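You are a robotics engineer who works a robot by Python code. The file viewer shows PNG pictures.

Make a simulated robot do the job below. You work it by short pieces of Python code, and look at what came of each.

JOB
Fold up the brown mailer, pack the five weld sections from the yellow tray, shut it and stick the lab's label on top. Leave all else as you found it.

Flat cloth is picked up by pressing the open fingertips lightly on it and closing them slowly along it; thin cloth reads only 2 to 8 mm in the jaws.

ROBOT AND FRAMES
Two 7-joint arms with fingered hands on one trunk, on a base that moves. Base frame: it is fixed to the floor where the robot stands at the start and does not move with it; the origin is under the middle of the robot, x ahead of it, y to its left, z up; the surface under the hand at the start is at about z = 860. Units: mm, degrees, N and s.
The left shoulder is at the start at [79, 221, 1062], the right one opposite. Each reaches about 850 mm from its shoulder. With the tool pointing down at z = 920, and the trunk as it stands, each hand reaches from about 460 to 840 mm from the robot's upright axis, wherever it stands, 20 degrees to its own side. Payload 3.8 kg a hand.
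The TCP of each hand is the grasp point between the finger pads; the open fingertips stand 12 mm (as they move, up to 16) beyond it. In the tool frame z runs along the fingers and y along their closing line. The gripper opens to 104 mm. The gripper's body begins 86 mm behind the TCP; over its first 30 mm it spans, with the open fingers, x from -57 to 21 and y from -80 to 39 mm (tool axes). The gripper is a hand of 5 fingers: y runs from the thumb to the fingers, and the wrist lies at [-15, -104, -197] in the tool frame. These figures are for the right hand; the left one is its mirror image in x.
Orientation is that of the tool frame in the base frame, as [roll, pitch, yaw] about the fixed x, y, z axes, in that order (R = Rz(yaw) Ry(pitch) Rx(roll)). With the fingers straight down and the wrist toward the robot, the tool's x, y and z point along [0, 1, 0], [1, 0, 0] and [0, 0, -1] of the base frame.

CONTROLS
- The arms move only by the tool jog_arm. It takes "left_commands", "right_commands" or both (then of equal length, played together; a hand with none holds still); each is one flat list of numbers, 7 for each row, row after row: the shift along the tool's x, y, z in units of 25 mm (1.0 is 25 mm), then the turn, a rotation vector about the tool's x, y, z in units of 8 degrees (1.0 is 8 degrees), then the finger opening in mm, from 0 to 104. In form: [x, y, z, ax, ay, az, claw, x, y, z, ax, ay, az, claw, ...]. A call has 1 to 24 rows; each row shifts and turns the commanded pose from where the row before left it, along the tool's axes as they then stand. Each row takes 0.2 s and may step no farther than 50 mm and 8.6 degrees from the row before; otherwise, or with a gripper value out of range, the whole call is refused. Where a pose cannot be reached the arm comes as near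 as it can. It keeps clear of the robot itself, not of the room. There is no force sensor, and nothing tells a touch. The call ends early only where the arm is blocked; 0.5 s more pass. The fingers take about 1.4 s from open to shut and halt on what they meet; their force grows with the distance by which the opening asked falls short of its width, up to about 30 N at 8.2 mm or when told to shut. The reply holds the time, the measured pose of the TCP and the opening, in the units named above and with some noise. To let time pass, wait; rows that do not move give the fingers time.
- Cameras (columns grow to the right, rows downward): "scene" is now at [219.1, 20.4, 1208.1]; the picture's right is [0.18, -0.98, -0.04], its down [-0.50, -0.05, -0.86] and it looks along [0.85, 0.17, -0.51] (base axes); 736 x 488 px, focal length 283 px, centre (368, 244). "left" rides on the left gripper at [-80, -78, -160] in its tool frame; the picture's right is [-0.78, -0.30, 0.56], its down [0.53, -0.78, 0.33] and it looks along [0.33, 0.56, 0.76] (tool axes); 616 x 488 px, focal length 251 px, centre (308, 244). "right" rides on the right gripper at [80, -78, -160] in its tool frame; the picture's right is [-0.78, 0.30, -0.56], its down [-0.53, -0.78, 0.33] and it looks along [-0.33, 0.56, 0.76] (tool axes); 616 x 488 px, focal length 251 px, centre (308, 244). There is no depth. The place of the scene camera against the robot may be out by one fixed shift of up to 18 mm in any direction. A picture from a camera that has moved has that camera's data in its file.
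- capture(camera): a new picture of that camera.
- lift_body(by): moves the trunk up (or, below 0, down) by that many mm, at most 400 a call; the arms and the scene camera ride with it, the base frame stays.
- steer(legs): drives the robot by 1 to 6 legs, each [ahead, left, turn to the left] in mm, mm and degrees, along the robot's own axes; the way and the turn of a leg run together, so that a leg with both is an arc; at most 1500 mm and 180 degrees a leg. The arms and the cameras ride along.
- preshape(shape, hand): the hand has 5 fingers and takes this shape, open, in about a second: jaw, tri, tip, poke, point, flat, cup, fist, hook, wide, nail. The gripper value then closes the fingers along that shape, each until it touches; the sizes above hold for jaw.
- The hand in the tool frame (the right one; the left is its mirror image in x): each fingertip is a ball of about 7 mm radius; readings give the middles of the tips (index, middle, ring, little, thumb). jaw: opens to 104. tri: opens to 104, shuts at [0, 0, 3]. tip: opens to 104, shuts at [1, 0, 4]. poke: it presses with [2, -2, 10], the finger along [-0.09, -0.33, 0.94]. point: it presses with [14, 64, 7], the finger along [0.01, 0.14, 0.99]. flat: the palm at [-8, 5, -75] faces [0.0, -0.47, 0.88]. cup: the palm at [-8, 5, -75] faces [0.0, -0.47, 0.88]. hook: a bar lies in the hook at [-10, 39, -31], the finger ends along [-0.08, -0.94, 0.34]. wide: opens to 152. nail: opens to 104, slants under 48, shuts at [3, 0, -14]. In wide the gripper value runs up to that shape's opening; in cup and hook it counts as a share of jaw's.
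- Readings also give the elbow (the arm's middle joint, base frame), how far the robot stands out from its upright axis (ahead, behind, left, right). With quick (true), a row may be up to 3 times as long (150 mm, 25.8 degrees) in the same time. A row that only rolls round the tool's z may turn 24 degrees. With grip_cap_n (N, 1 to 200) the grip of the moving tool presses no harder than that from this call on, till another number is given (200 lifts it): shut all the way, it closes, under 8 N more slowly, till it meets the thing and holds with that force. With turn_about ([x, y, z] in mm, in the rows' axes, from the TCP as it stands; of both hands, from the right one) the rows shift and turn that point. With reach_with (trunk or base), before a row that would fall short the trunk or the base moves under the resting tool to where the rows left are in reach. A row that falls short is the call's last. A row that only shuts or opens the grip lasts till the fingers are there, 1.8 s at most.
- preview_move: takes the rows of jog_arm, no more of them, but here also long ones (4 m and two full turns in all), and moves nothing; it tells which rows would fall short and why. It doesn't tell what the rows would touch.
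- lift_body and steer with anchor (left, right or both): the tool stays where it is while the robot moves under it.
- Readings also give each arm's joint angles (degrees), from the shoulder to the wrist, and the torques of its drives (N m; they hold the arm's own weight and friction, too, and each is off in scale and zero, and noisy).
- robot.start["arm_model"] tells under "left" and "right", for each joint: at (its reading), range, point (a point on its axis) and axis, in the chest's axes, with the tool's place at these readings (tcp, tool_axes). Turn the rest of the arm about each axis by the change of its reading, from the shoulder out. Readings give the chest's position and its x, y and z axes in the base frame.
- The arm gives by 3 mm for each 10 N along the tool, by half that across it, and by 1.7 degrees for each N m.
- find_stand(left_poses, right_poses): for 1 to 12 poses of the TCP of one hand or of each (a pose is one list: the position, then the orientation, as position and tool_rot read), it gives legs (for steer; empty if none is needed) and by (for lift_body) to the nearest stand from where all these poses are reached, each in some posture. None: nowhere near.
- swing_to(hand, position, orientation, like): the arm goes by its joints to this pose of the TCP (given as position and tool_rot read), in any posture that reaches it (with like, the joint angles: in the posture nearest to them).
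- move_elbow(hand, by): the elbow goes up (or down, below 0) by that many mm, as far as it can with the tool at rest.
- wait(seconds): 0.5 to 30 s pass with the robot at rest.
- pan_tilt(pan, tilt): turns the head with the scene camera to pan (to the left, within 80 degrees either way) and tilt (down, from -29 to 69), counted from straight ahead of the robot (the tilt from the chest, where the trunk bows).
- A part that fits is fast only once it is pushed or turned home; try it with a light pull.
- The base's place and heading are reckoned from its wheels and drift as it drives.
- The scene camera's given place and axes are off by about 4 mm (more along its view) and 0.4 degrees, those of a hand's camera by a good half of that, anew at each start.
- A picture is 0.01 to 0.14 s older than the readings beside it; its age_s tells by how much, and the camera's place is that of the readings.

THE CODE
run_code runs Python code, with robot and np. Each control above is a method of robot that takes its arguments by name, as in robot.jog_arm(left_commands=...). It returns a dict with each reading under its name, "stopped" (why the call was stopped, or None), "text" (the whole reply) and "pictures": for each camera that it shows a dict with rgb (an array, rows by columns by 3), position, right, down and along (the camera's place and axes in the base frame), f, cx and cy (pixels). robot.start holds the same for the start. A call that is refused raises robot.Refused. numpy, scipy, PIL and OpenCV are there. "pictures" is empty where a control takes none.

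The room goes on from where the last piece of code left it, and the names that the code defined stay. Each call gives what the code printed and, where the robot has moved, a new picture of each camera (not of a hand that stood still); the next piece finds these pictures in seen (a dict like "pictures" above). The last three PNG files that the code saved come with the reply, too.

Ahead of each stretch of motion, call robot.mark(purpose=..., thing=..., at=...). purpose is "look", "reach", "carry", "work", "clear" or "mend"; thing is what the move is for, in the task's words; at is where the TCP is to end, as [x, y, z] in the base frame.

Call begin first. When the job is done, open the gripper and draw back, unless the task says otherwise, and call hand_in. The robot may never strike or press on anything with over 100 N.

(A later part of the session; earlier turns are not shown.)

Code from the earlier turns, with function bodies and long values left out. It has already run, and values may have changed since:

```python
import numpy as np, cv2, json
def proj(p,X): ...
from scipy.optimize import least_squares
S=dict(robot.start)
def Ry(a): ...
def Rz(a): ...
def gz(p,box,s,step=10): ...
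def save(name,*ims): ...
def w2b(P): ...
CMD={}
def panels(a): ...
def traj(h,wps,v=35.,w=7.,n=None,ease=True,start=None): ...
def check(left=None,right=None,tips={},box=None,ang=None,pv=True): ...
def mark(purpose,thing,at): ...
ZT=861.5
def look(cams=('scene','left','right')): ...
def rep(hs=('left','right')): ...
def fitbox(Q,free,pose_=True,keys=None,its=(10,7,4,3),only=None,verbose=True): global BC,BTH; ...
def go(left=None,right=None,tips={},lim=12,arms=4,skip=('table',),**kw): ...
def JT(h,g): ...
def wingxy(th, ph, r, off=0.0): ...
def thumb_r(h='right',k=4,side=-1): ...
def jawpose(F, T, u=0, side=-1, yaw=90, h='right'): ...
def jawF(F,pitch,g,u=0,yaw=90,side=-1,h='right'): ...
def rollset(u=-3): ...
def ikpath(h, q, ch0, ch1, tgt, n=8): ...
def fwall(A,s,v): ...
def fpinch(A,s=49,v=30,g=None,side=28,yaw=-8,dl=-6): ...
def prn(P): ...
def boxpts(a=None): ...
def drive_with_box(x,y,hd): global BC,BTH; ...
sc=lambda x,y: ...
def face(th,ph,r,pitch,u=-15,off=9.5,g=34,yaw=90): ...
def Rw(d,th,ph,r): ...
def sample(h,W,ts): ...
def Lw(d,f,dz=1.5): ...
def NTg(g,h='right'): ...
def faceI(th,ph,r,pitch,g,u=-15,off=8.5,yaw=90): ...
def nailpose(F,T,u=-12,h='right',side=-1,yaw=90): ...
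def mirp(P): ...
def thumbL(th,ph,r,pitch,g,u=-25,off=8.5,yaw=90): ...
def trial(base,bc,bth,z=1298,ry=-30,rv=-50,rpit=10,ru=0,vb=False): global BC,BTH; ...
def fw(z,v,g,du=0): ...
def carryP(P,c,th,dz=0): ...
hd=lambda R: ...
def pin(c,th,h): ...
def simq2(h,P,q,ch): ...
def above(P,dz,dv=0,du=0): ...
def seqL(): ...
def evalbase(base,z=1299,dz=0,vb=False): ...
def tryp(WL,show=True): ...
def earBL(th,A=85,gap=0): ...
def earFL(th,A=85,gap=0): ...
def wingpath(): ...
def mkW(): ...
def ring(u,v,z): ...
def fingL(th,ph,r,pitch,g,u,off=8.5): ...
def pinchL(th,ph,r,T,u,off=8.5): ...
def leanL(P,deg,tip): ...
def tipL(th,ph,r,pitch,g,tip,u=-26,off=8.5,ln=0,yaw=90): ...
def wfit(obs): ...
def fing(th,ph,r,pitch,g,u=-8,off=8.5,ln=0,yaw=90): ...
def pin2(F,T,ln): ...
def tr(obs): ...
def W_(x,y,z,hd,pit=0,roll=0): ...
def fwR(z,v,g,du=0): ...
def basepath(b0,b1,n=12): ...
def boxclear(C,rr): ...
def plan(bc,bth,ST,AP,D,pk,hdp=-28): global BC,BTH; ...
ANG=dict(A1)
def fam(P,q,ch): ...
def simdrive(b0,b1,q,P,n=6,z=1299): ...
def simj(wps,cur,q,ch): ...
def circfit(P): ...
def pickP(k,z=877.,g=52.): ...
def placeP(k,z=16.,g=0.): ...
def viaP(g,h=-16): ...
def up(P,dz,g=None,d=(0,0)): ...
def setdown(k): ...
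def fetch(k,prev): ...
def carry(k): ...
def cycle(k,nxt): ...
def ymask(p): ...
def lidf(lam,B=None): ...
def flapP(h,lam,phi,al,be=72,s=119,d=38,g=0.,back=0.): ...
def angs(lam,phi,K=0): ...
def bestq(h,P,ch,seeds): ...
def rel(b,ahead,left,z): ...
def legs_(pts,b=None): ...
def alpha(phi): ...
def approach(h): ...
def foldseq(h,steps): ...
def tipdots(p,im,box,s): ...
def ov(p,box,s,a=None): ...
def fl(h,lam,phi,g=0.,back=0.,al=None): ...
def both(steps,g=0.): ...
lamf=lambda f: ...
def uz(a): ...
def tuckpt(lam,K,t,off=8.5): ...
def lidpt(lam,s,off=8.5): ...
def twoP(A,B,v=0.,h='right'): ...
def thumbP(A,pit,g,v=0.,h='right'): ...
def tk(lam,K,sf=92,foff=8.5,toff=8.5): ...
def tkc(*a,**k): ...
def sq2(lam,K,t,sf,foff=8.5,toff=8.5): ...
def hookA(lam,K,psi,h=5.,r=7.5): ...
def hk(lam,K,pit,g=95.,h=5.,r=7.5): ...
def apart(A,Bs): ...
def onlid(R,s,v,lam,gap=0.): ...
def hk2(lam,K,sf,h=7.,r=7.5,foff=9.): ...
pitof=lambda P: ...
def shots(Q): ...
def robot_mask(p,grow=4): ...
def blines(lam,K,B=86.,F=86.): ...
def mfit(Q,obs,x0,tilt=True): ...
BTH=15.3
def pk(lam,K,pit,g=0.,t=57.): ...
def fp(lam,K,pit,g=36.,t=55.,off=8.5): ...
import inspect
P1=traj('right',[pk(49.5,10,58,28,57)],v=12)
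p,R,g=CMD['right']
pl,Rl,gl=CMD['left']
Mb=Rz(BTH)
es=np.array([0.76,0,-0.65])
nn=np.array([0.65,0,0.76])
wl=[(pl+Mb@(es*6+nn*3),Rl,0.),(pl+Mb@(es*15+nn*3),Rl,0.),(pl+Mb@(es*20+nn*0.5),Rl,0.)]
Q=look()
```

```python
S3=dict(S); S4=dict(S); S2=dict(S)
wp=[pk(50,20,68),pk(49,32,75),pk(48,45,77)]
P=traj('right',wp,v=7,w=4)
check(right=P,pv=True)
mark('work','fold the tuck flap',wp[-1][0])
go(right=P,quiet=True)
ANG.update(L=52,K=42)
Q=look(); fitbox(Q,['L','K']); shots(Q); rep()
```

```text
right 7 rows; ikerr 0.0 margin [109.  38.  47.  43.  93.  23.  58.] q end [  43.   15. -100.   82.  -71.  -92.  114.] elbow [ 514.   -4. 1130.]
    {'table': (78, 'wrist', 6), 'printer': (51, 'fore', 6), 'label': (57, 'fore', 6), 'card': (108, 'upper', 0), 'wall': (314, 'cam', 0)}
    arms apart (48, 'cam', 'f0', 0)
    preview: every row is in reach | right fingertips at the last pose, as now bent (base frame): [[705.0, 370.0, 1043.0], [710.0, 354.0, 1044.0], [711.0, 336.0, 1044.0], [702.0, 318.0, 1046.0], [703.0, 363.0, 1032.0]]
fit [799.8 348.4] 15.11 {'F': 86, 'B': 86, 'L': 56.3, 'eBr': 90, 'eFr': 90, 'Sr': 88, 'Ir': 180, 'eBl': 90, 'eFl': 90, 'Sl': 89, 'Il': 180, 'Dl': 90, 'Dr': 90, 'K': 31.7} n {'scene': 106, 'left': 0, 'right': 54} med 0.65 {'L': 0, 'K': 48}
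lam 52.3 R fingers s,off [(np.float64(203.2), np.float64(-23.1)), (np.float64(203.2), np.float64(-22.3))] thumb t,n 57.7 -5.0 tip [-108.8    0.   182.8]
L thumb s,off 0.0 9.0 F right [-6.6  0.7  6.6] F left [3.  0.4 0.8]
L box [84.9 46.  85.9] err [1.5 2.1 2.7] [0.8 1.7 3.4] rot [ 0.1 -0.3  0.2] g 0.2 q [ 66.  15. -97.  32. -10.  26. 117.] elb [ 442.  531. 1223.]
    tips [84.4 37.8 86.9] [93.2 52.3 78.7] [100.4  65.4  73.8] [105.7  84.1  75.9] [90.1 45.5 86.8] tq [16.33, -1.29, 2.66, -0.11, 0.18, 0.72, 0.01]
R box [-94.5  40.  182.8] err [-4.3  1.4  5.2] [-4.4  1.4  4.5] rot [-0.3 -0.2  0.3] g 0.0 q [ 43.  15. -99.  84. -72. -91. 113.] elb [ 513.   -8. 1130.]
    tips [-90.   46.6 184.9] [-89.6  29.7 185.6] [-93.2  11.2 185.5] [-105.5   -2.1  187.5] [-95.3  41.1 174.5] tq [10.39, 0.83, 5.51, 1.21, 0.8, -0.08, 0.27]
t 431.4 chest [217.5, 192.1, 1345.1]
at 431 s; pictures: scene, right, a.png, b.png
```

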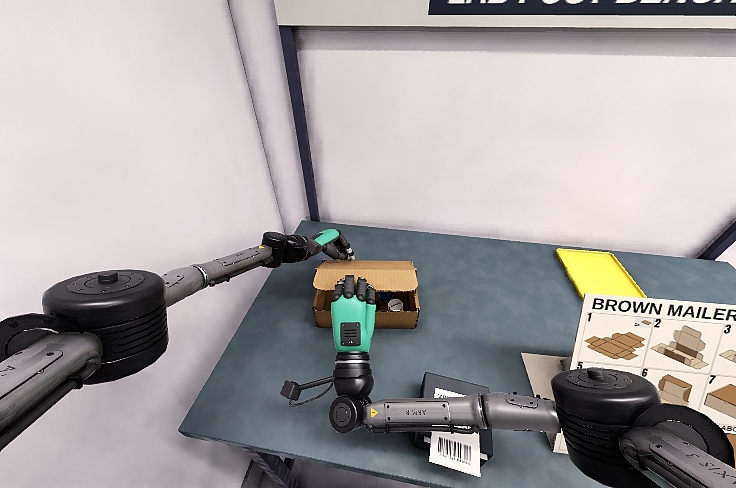

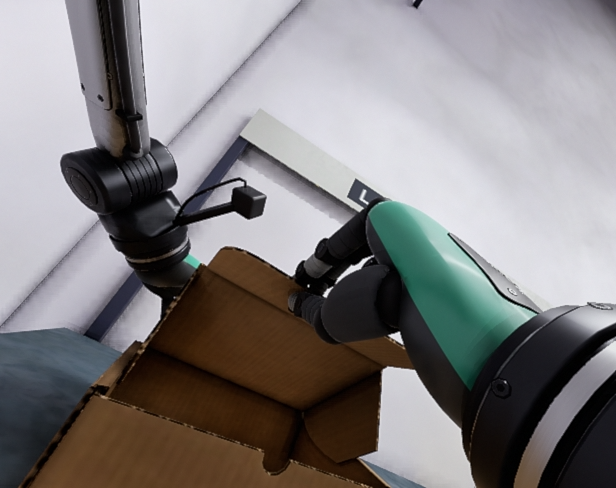

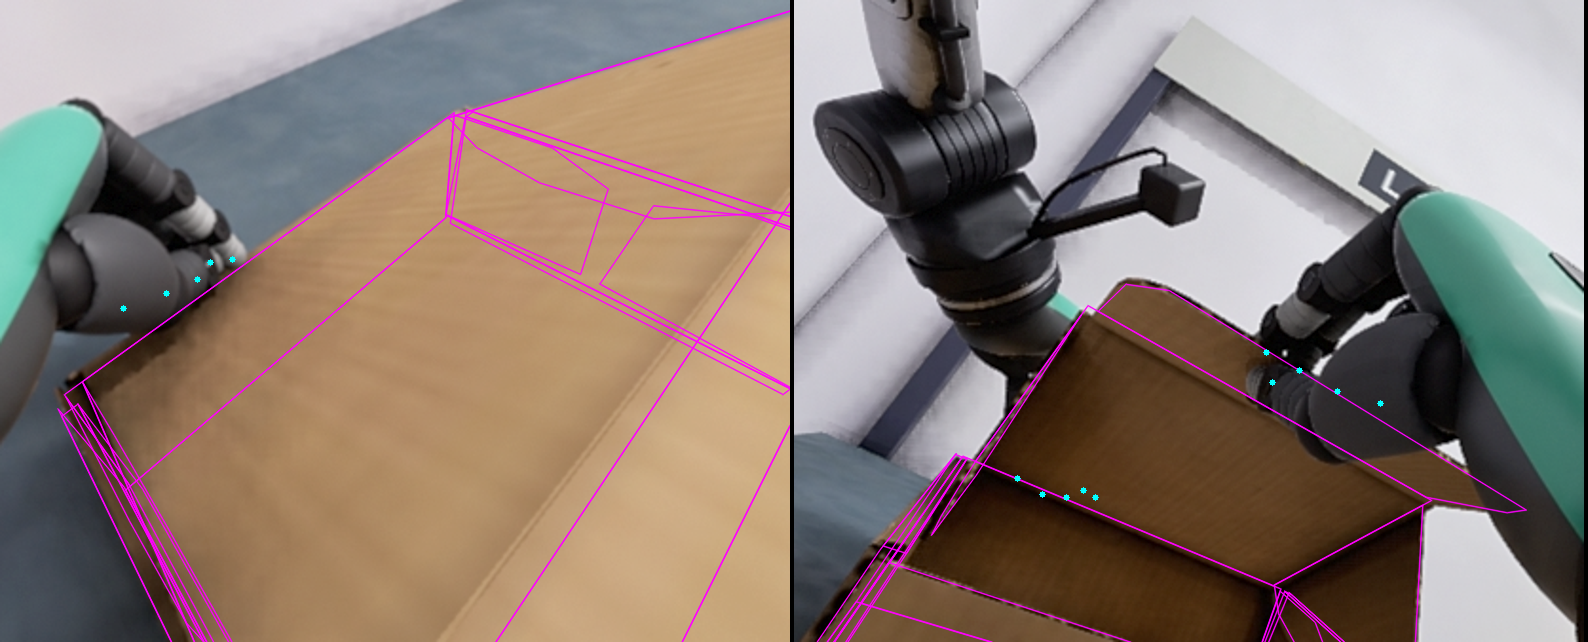

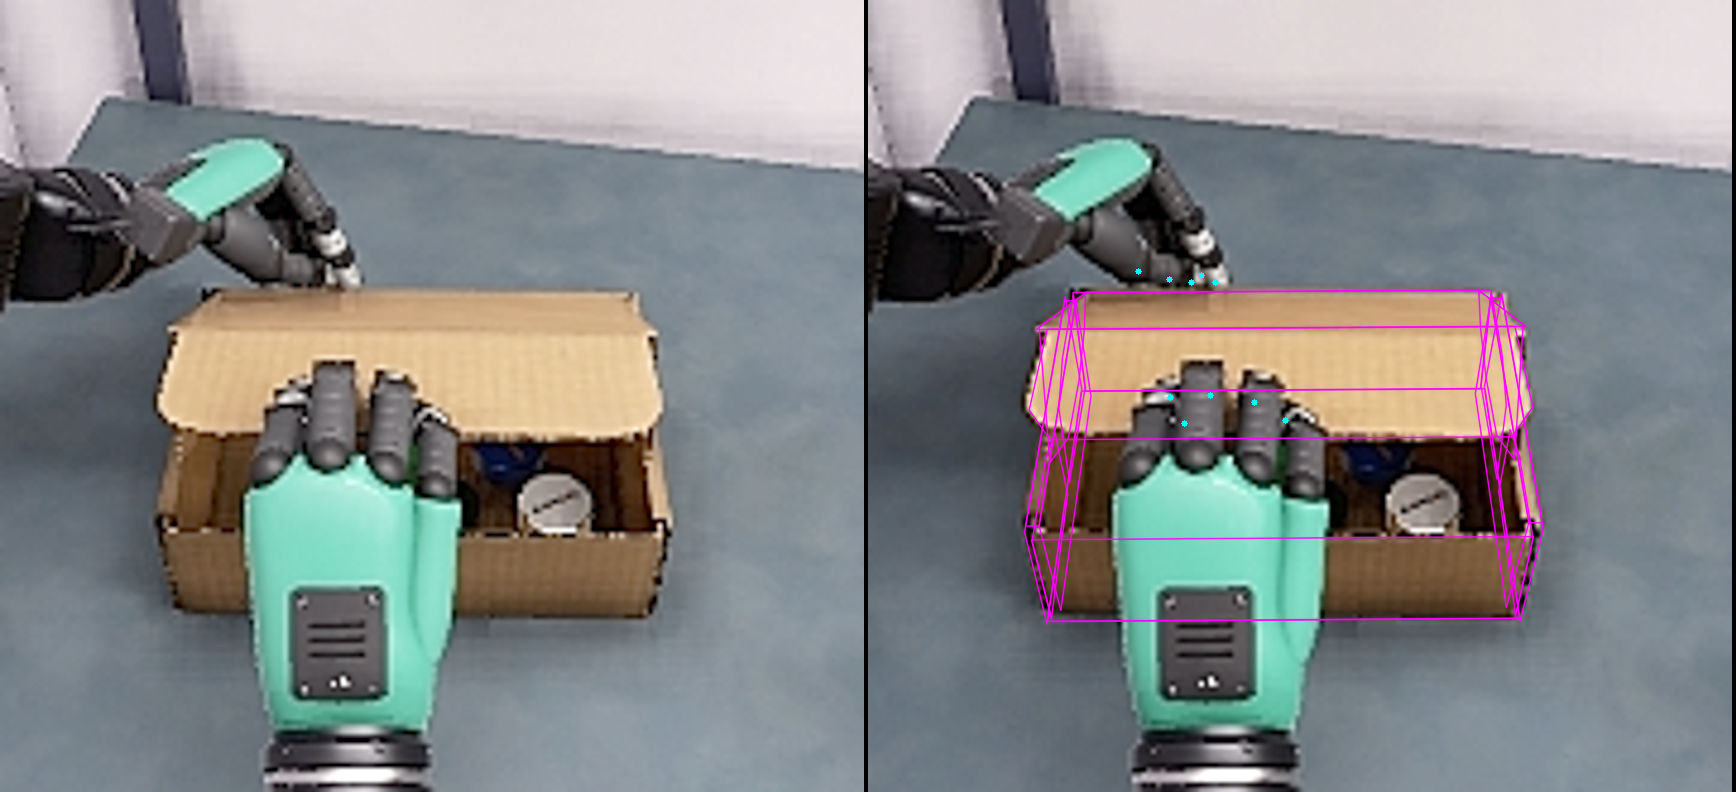

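```python
def sh(P,du=0,dz=0,dv=0,g=None): return (P[0]+Rz(BTH)@np.array([du,dv,dz],float),P[1],P[2] if g is None else g)
wp=[sh(pk(48,55,77),5,-2),sh(pk(48,68,76),7.5,-3)]
P=traj('right',wp,v=8,w=4)
print([w2b(w[0]) for w in wp])
check(right=P,box=True,ang=lambda i:dict(ANG,L=52,K=35+33*(i+1)/len(P)))
wp2=[sh(fp(48,72,73,20),7.5,-3),sh(fp(48,82,62,36),7.5,-3),sh(fp(50,100,50,36),7.5,-2)]
print([w2b(w[0]) for w in wp2])
P2=traj('right',wp+wp2,v=8,w=4)
check(right=P2,pv=True)
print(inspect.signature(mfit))
save('a.png',gz(Q['left'],(380,170,500,260),7),gz(Q['left'],(210,320,330,410),7))
save('b.png',gz(Q['right'],(60,230,440,488),4,20))
```

```text
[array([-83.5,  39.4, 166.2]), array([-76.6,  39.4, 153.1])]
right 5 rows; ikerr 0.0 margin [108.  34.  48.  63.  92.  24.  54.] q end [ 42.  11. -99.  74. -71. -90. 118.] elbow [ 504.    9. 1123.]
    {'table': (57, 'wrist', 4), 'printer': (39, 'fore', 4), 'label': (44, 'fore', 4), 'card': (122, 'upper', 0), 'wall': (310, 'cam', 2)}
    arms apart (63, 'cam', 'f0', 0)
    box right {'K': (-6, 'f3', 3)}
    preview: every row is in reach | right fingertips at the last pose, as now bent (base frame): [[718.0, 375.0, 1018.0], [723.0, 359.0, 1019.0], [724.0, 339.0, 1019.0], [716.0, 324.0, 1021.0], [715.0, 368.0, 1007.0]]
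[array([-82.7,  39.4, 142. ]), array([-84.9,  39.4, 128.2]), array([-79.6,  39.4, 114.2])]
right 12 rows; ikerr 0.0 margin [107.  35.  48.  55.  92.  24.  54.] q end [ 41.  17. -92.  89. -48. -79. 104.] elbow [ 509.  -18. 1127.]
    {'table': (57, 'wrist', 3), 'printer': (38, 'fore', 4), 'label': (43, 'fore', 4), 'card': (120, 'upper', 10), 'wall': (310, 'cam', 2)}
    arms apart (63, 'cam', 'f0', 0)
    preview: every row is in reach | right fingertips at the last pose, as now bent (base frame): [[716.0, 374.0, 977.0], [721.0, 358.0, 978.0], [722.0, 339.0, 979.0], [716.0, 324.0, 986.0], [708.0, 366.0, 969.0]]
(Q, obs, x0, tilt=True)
at 431 s; pictures: scene, a.png, b.png
```

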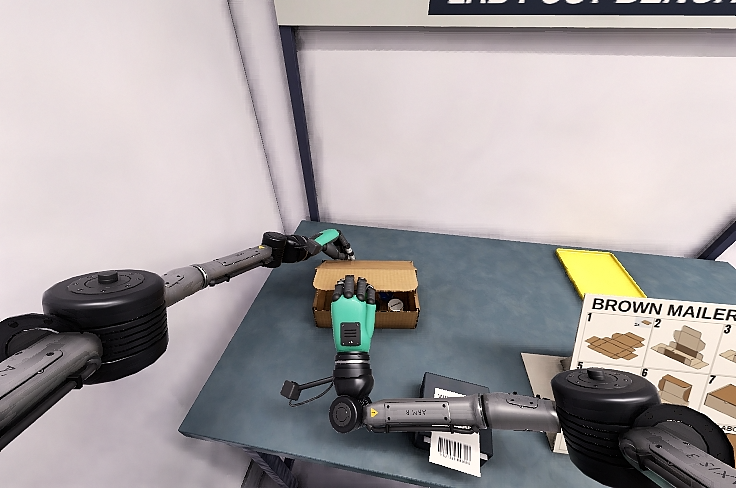

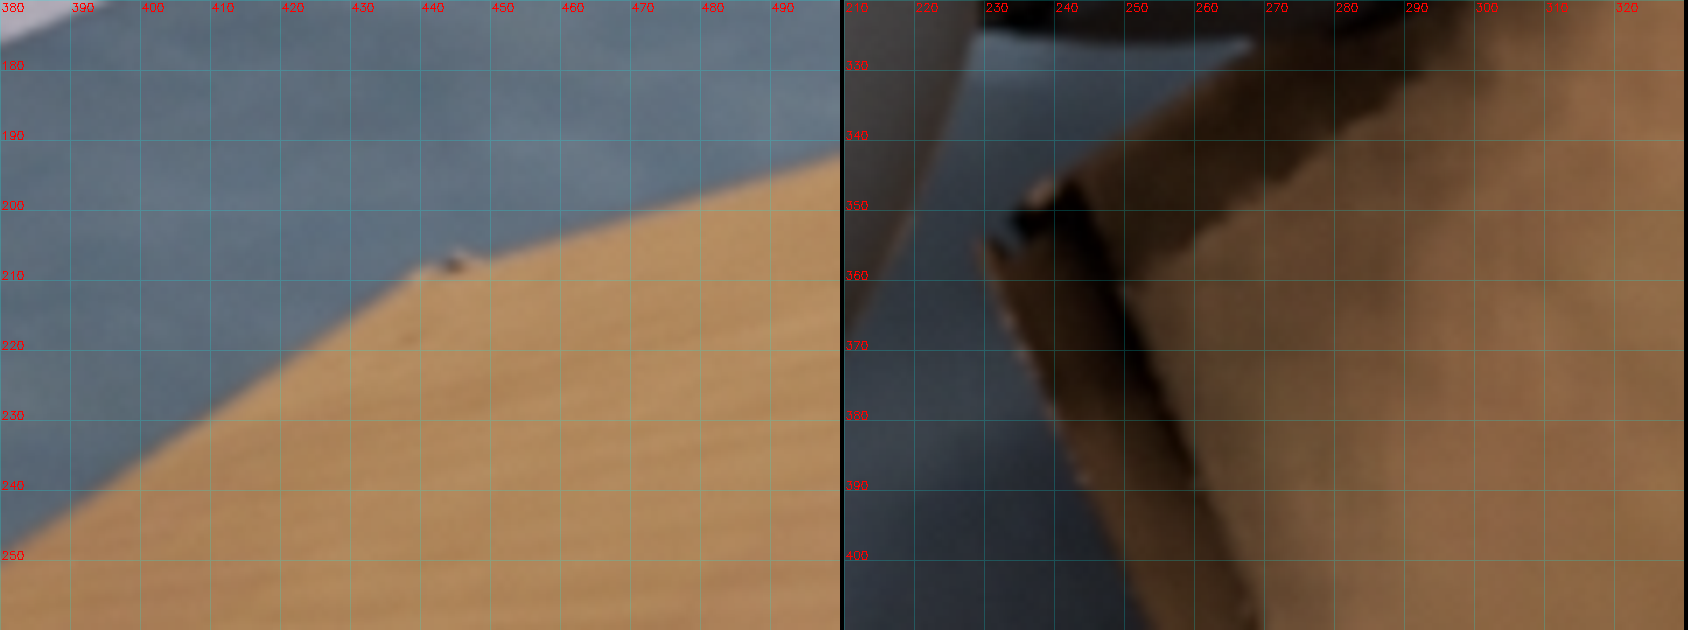

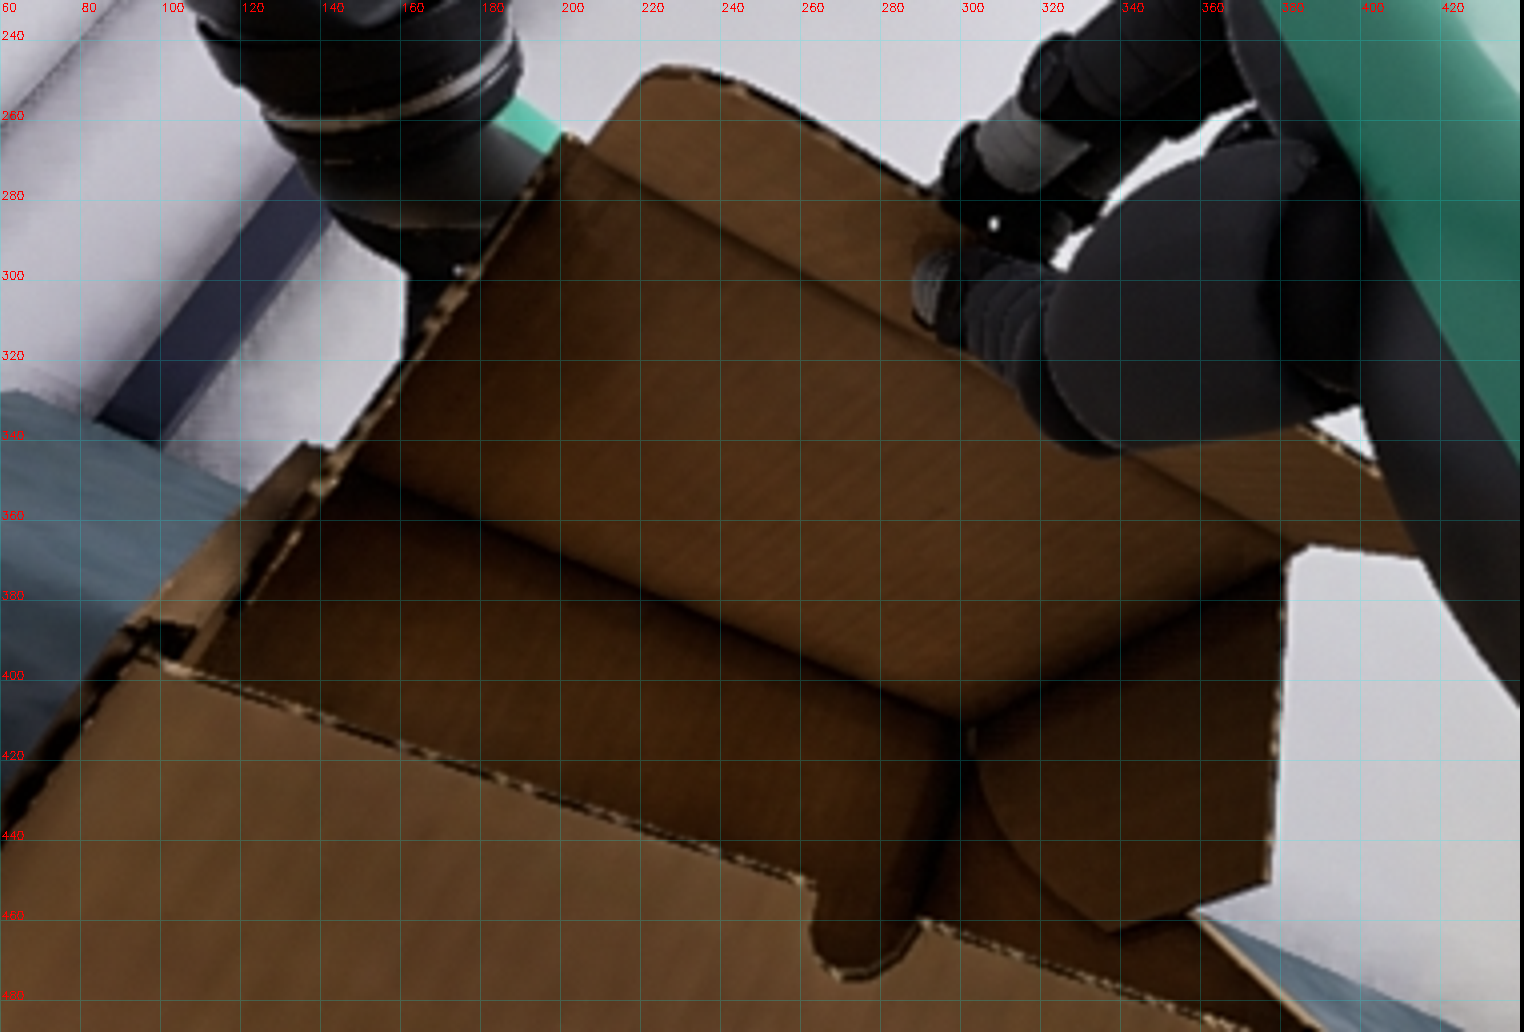

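```python
mark('work','fold the tuck flap',wp[-1][0])
go(right=P,quiet=True)
ANG.update(L=54,K=62)
Q=look(); fitbox(Q,['L','K']); shots(Q); rep()
```

```text
fit [813.1 351. ] 13.88 {'F': 86, 'B': 86, 'L': 60.4, 'eBr': 90, 'eFr': 90, 'Sr': 88, 'Ir': 180, 'eBl': 90, 'eFl': 90, 'Sl': 89, 'Il': 180, 'Dl': 90, 'Dr': 90, 'K': 43.6} n {'scene': 103, 'left': 0, 'right': 56} med 0.56 {'L': 0, 'K': 41}
lam 56.4 R fingers s,off [(np.float64(197.1), np.float64(-31.5)), (np.float64(197.6), np.float64(-30.0))] thumb t,n 58.0 -4.1 tip [-114.9    0.   153.8]
L thumb s,off 10.8 6.2 F right [-17.7  -1.6  16. ] F left [10.7  0.8  2.1]
L box [71.6 49.1 88.7] err [2.9 2.2 5.4] [1.7 2.8 6.1] rot [ 0.2 -0.7  0.5] g 0.2 q [ 66.  15. -97.  31. -10.  26. 117.] elb [ 441.  528. 1221.]
    tips [73.2 39.8 90.4] [84.7 52.8 79.9] [86.6 68.8 76.7] [91.3 87.7 78.9] [78.7 48.3 90.8] tq [12.28, -1.62, 0.97, 2.3, -0.25, 2.01, 0.06]
R box [-101.5   40.7  161.6] err [-10.2   2.2   7.8] [-10.8   2.5   9.3] rot [-0.1 -1.8  0.1] g 0.0 q [  42.   12. -100.   76.  -72.  -92.  118.] elb [ 507.    9. 1124.]
    tips [-97.   47.5 162.9] [-96.5  30.6 164.4] [-99.6  13.6 163.1] [-113.3   -2.3  165.3] [-100.4   40.6  151.5] tq [10.29, 2.96, 5.54, -1.58, 3.17, 1.57, 0.19]
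t 432.8 chest [215.5, 192.2, 1345.0]
at 433 s; pictures: scene, right, a.png, b.png
```

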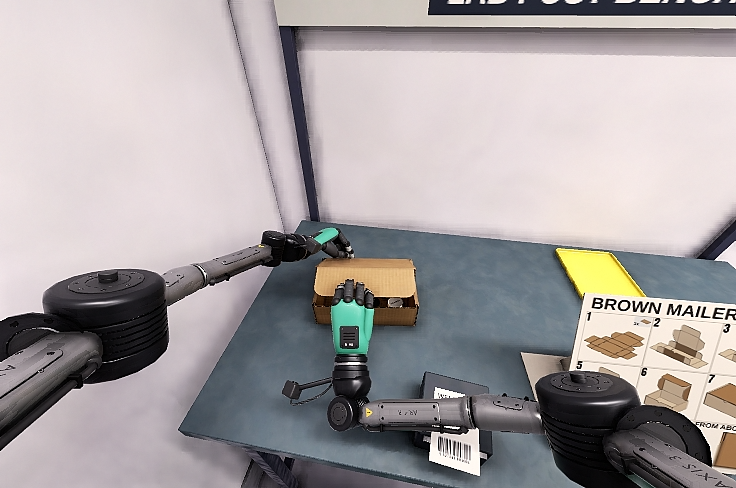

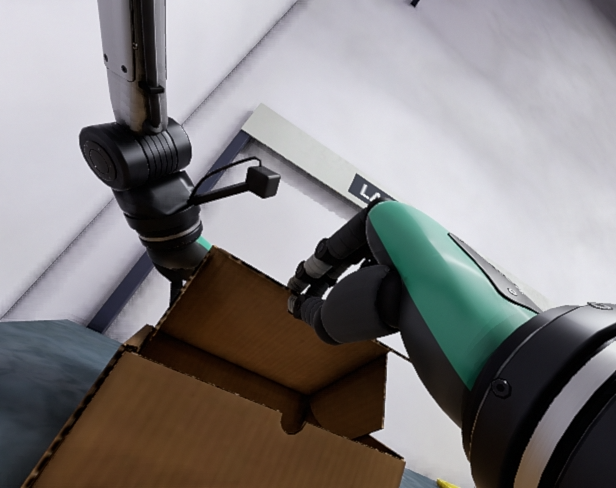

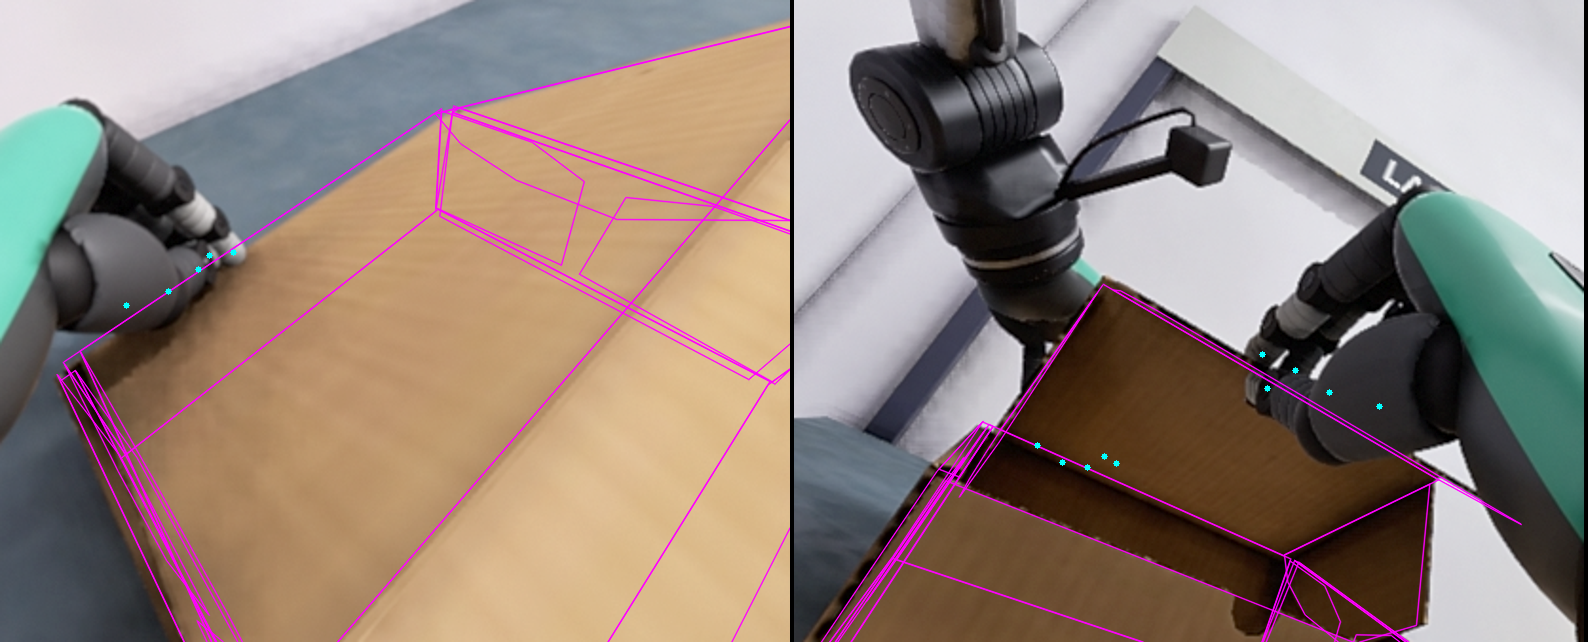

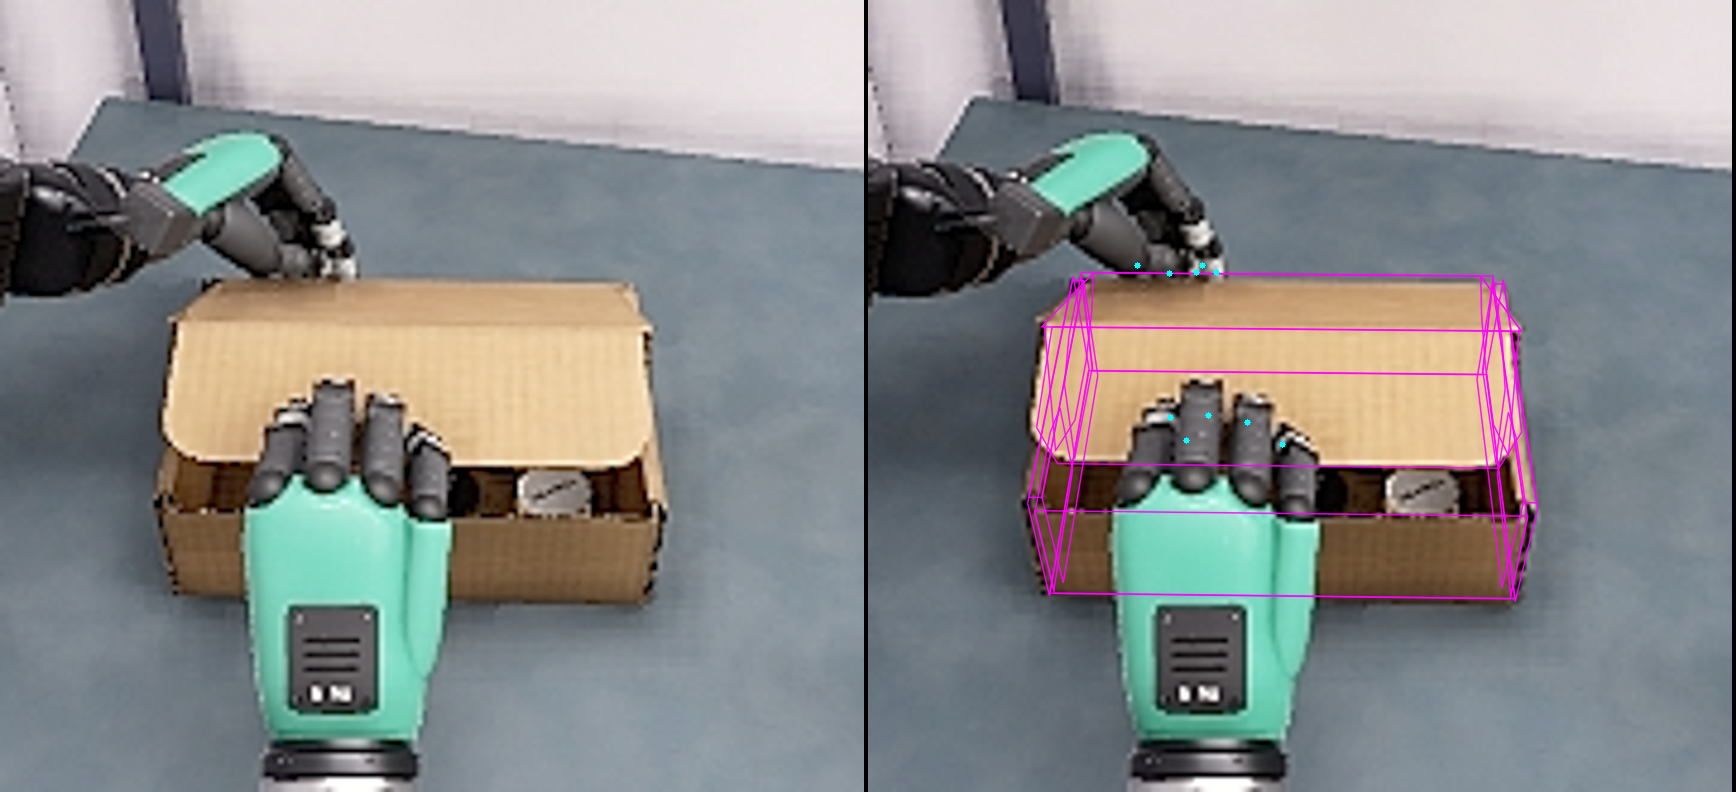

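```python
save('a.png',gz(Q['left'],(380,170,500,260),7),gz(Q['left'],(210,310,330,400),7))
save('b.png',gz(Q['right'],(10,230,440,488),3.6,20))
save('c.png',gz(Q['scene'],(305,245,425,335),12,5))
PN=panels(ANG)
for k in ['F','B','L','K','Dl','Sl']: print(k,PN[k].round(1).tolist())
print(list(PN))
```

```text
F [[-84.9, -120.0, 79.3], [-79.5, -120.0, 1.5], [-79.5, 120.0, 1.5], [-84.9, 120.0, 79.3]]
B [[79.5, -120.0, 1.5], [84.9, -120.0, 79.3], [84.9, 120.0, 79.3], [79.5, 120.0, 1.5]]
L [[84.9, -112.5, 79.3], [-43.7, -112.5, 164.8], [-43.7, 112.5, 164.8], [84.9, 112.5, 79.3]]
K [[-43.7, -107.5, 164.8], [-96.9, -107.5, 155.4], [-114.7, -96.0, 152.3], [-114.7, 96.0, 152.3], [-96.9, 107.5, 155.4], [-43.7, 107.5, 164.8]]
Dl [[83.7, 112.5, 80.1], [66.5, 112.5, 66.9], [34.4, 112.5, 58.3], [-10.3, 112.5, 59.7], [-56.9, 112.5, 90.7], [-37.9, 112.5, 160.9]]
Sl [[-81.0, 122.5, 1.5], [-81.0, 123.9, 80.0], [81.0, 123.9, 80.0], [81.0, 122.5, 1.5]]
['bottom', 'F', 'B', 'L', 'K', 'eFl', 'eBl', 'Sl', 'spl', 'Il', 'Dl', 'eFr', 'eBr', 'Sr', 'spr', 'Ir', 'Dr']
at 433 s; pictures: a.png, b.png, c.png
```

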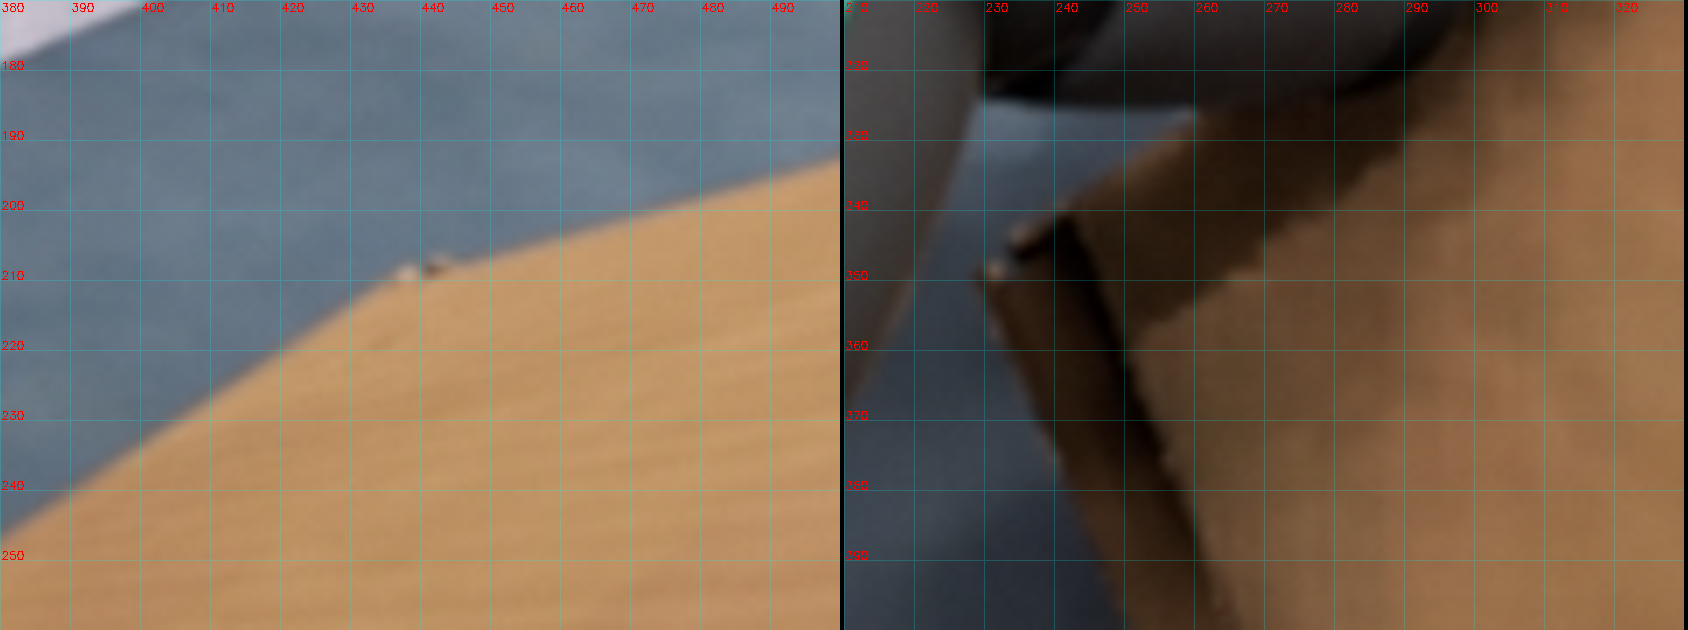

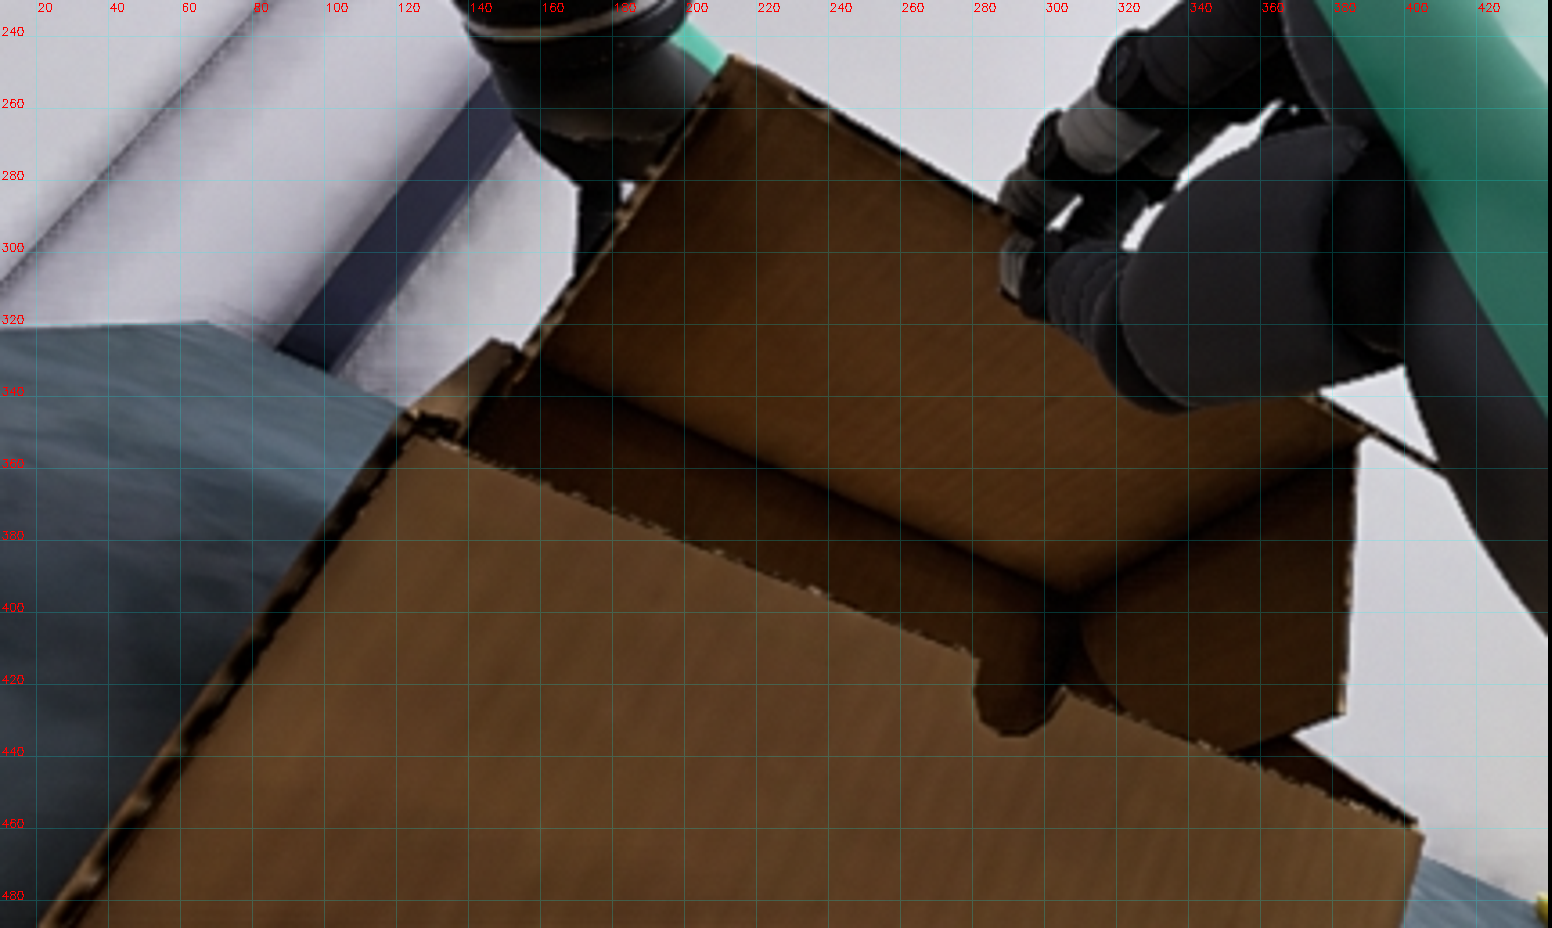

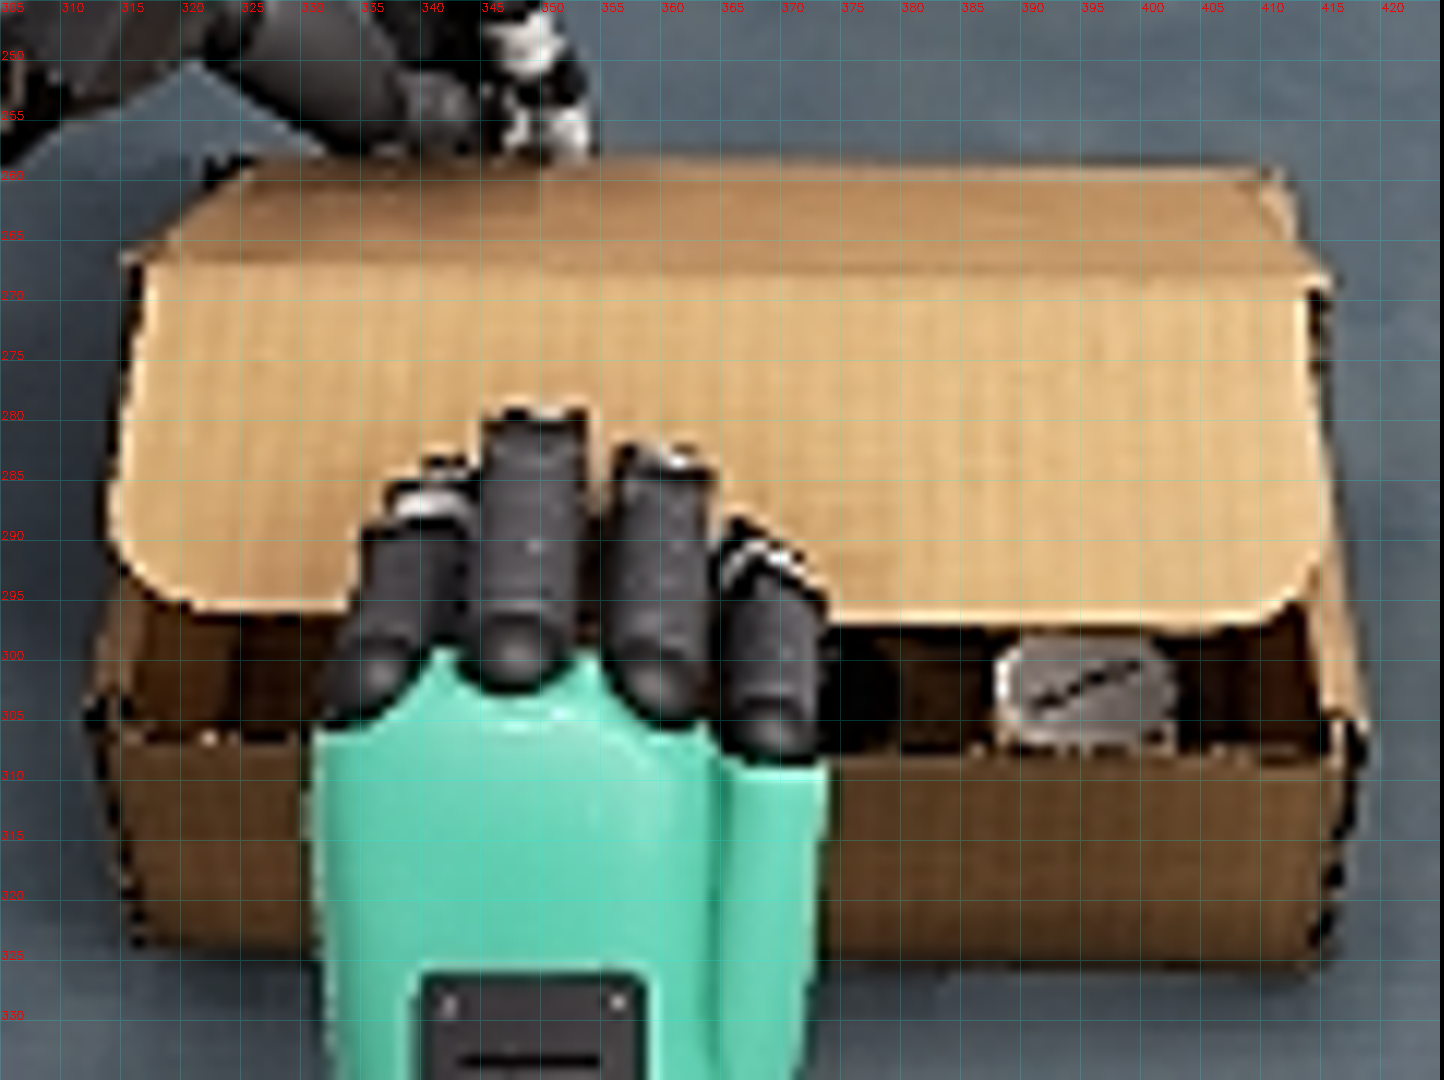

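```python
def geo(x):
    # x: bcx,bcy,th,tilt(front up),lam,K
    a=dict(ANG); a['L']=x[4]+90-a['B']; a['K']=x[5]; PN=panels(a)
    piv=np.array([79.5 if x[3]>0 else -79.5,0,0]); Rt=Ry(x[3])
    return {k:((V-piv)@Rt.T+piv)@Rz(x[2]).T+[x[0],x[1],ZT] for k,V in PN.items()}
def pfit(Q,obs,x0,fix=()):
    def r(x):
        G=geo(x); o=[]
        for ob in obs:
            cam,nm,i=ob[:3]; uv=np.array(ob[3],float).reshape(-1,2); w=1.5 if cam=='scene' else .8
            if isinstance(i,tuple) and len(i)==2:
                a,b=proj(Q[cam],G[nm][list(i)]); t=(b-a)/np.linalg.norm(b-a); n=np.array([-t[1],t[0]])
                o+=list(((uv-a)@n)*w)
            elif isinstance(i,tuple):
                o+=list((proj(Q[cam],(G[nm][i[0]]*(1-i[2])+G[nm][i[1]]*i[2])[None])[0]-uv[0])*w)
            else: o+=list((proj(Q[cam],G[nm][[i]])[0]-uv[0])*w)
        return np.r_[o,[(x[j]-x0[j])*100 for j in fix]]
    s=least_squares(r,np.array(x0,float),loss='soft_l1')
    print('x',s.x.round(1),'res',s.fun.round(1)); return s.x
obs=[('scene','L',2,(315.3,266.5)),('scene','L',1,(416,268.5)),('scene','K',(2,3),[(325,296),(400,297.3)]),('scene','F',(0,3),[(322,306.7),(390,307.7)]),('scene','F',(1,2),[(320,324.2),(410,326)]),('scene','L',(0,3),[(360,258.6),(405,259.2)]),
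('right','F',3,(125,350)),('right','F',0,(405.5,461.5)),('right','F',(0,3,.5),(294,417)),('right','L',2,(213,246)),('right','L',1,(388,350)),('right','K',(2,3),[(240,262),(280,285.5),(405,359)]),('right','F',(3,2),[(85,410),(32,485)]),
('left','L',3,(242.5,340)),('left','L',0,(436,210)),('left','L',(3,2),[(250,358),(265,400)]),('left','L',(0,1),[(500,193.5)])]
x=pfit(Q,obs,[805,350,15,0,54,48]); x2=pfit(Q,obs,[805,350,15,0,54,48],fix=(3,))
```

```text
x [808.  351.5  13.3   0.5  55.   48.4] res [-0.7  0.4 -0.9 -0.2  0.5  0.6  0.7  1.1  0.4  0.5 -0.9 -0.8  0.9 -0.2 -0.6 -0.  -0.7 -0.2 -0.  -1.4  1.9 -1.2  0.  -0.  -0.3 -0.4  0.3 -0.1 -1.6 -3.5  1.5  0.1  0.9
  0. ]
x [809.5 351.8  13.3   0.   54.8  47.7] res [-0.5  0.4 -0.9 -0.1  0.2  0.4  0.7  1.2  0.   0.2 -1.3 -1.1 -0.1  1.4 -1.5  1.  -1.7  1.  -0.3 -0.9  1.6 -0.9  0.1 -0.  -0.3 -0.3  0.4 -0.3 -2.4 -3.9  1.2  0.2  1.1
  0.2  0.1]
at 433 s; pictures: none, as the robot has not moved
```

```python
BC=x[:2].copy(); BTH0=15.57; ANG.update(L=59,K=48.4)
# keep the hand's heading, update box frame
BTH=float(x[2])
p,R,g=CMD['right']
r=go(right=[(p,R,0.)]*4,quiet=True,grip_cap_n=9)
Q=look(); fitbox(Q,['L','K'],keys=['scene','right']); shots(Q); rep()
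```

```text
fit [815.8 351.8] 13.69 {'F': 86, 'B': 86, 'L': 62.4, 'eBr': 90, 'eFr': 90, 'Sr': 88, 'Ir': 180, 'eBl': 90, 'eFl': 90, 'Sl': 89, 'Il': 180, 'Dl': 90, 'Dr': 90, 'K': 37.7} n {'scene': 95, 'right': 51} med 0.65 {'L': 0, 'K': 43}
lam 58.4 R fingers s,off [(np.float64(199.3), np.float64(-27.7)), (np.float64(198.8), np.float64(-24.6))] thumb t,n 57.0 -6.3 tip [-118.4    0.   154.1]
L thumb s,off 14.2 5.1 F right [-13.2   0.2  11.6] F left [8.8 2.2 4. ]
L box [69.1 49.1 89.2] err [3.3 2.3 5.8] [2.4 2.6 6.7] rot [ 0.1 -0.6  0.5] g 0.2 q [ 66.  15. -97.  32. -10.  26. 117.] elb [ 442.  529. 1224.]
    tips [71.1 40.5 90.6] [80.6 52.9 81.9] [84.7 69.1 76.8] [88.7 87.8 79.3] [75.1 49.3 91.5] tq [11.72, -2.11, 0.65, 2.42, -0.26, 1.8, 0.07]
R box [-103.1   40.8  159.5] err [-8.6  3.5  6.3] [-9.6  2.1  6.6] rot [ 0.1 -1.3  0.2] g 0.0 q [  42.   12. -100.   76.  -72.  -92.  118.] elb [ 507.    9. 1124.]
    tips [-99.8  46.8 160.3] [-97.7  29.6 162.7] [-101.    13.6  160.9] [-114.6   -2.4  163.1] [-103.2   41.2  148.1] tq [11.28, 2.72, 5.76, -0.15, 2.09, 0.75, -0.08]
t 434.3 chest [216.2, 191.1, 1344.3]
at 434 s; pictures: scene, a.png, b.png
```

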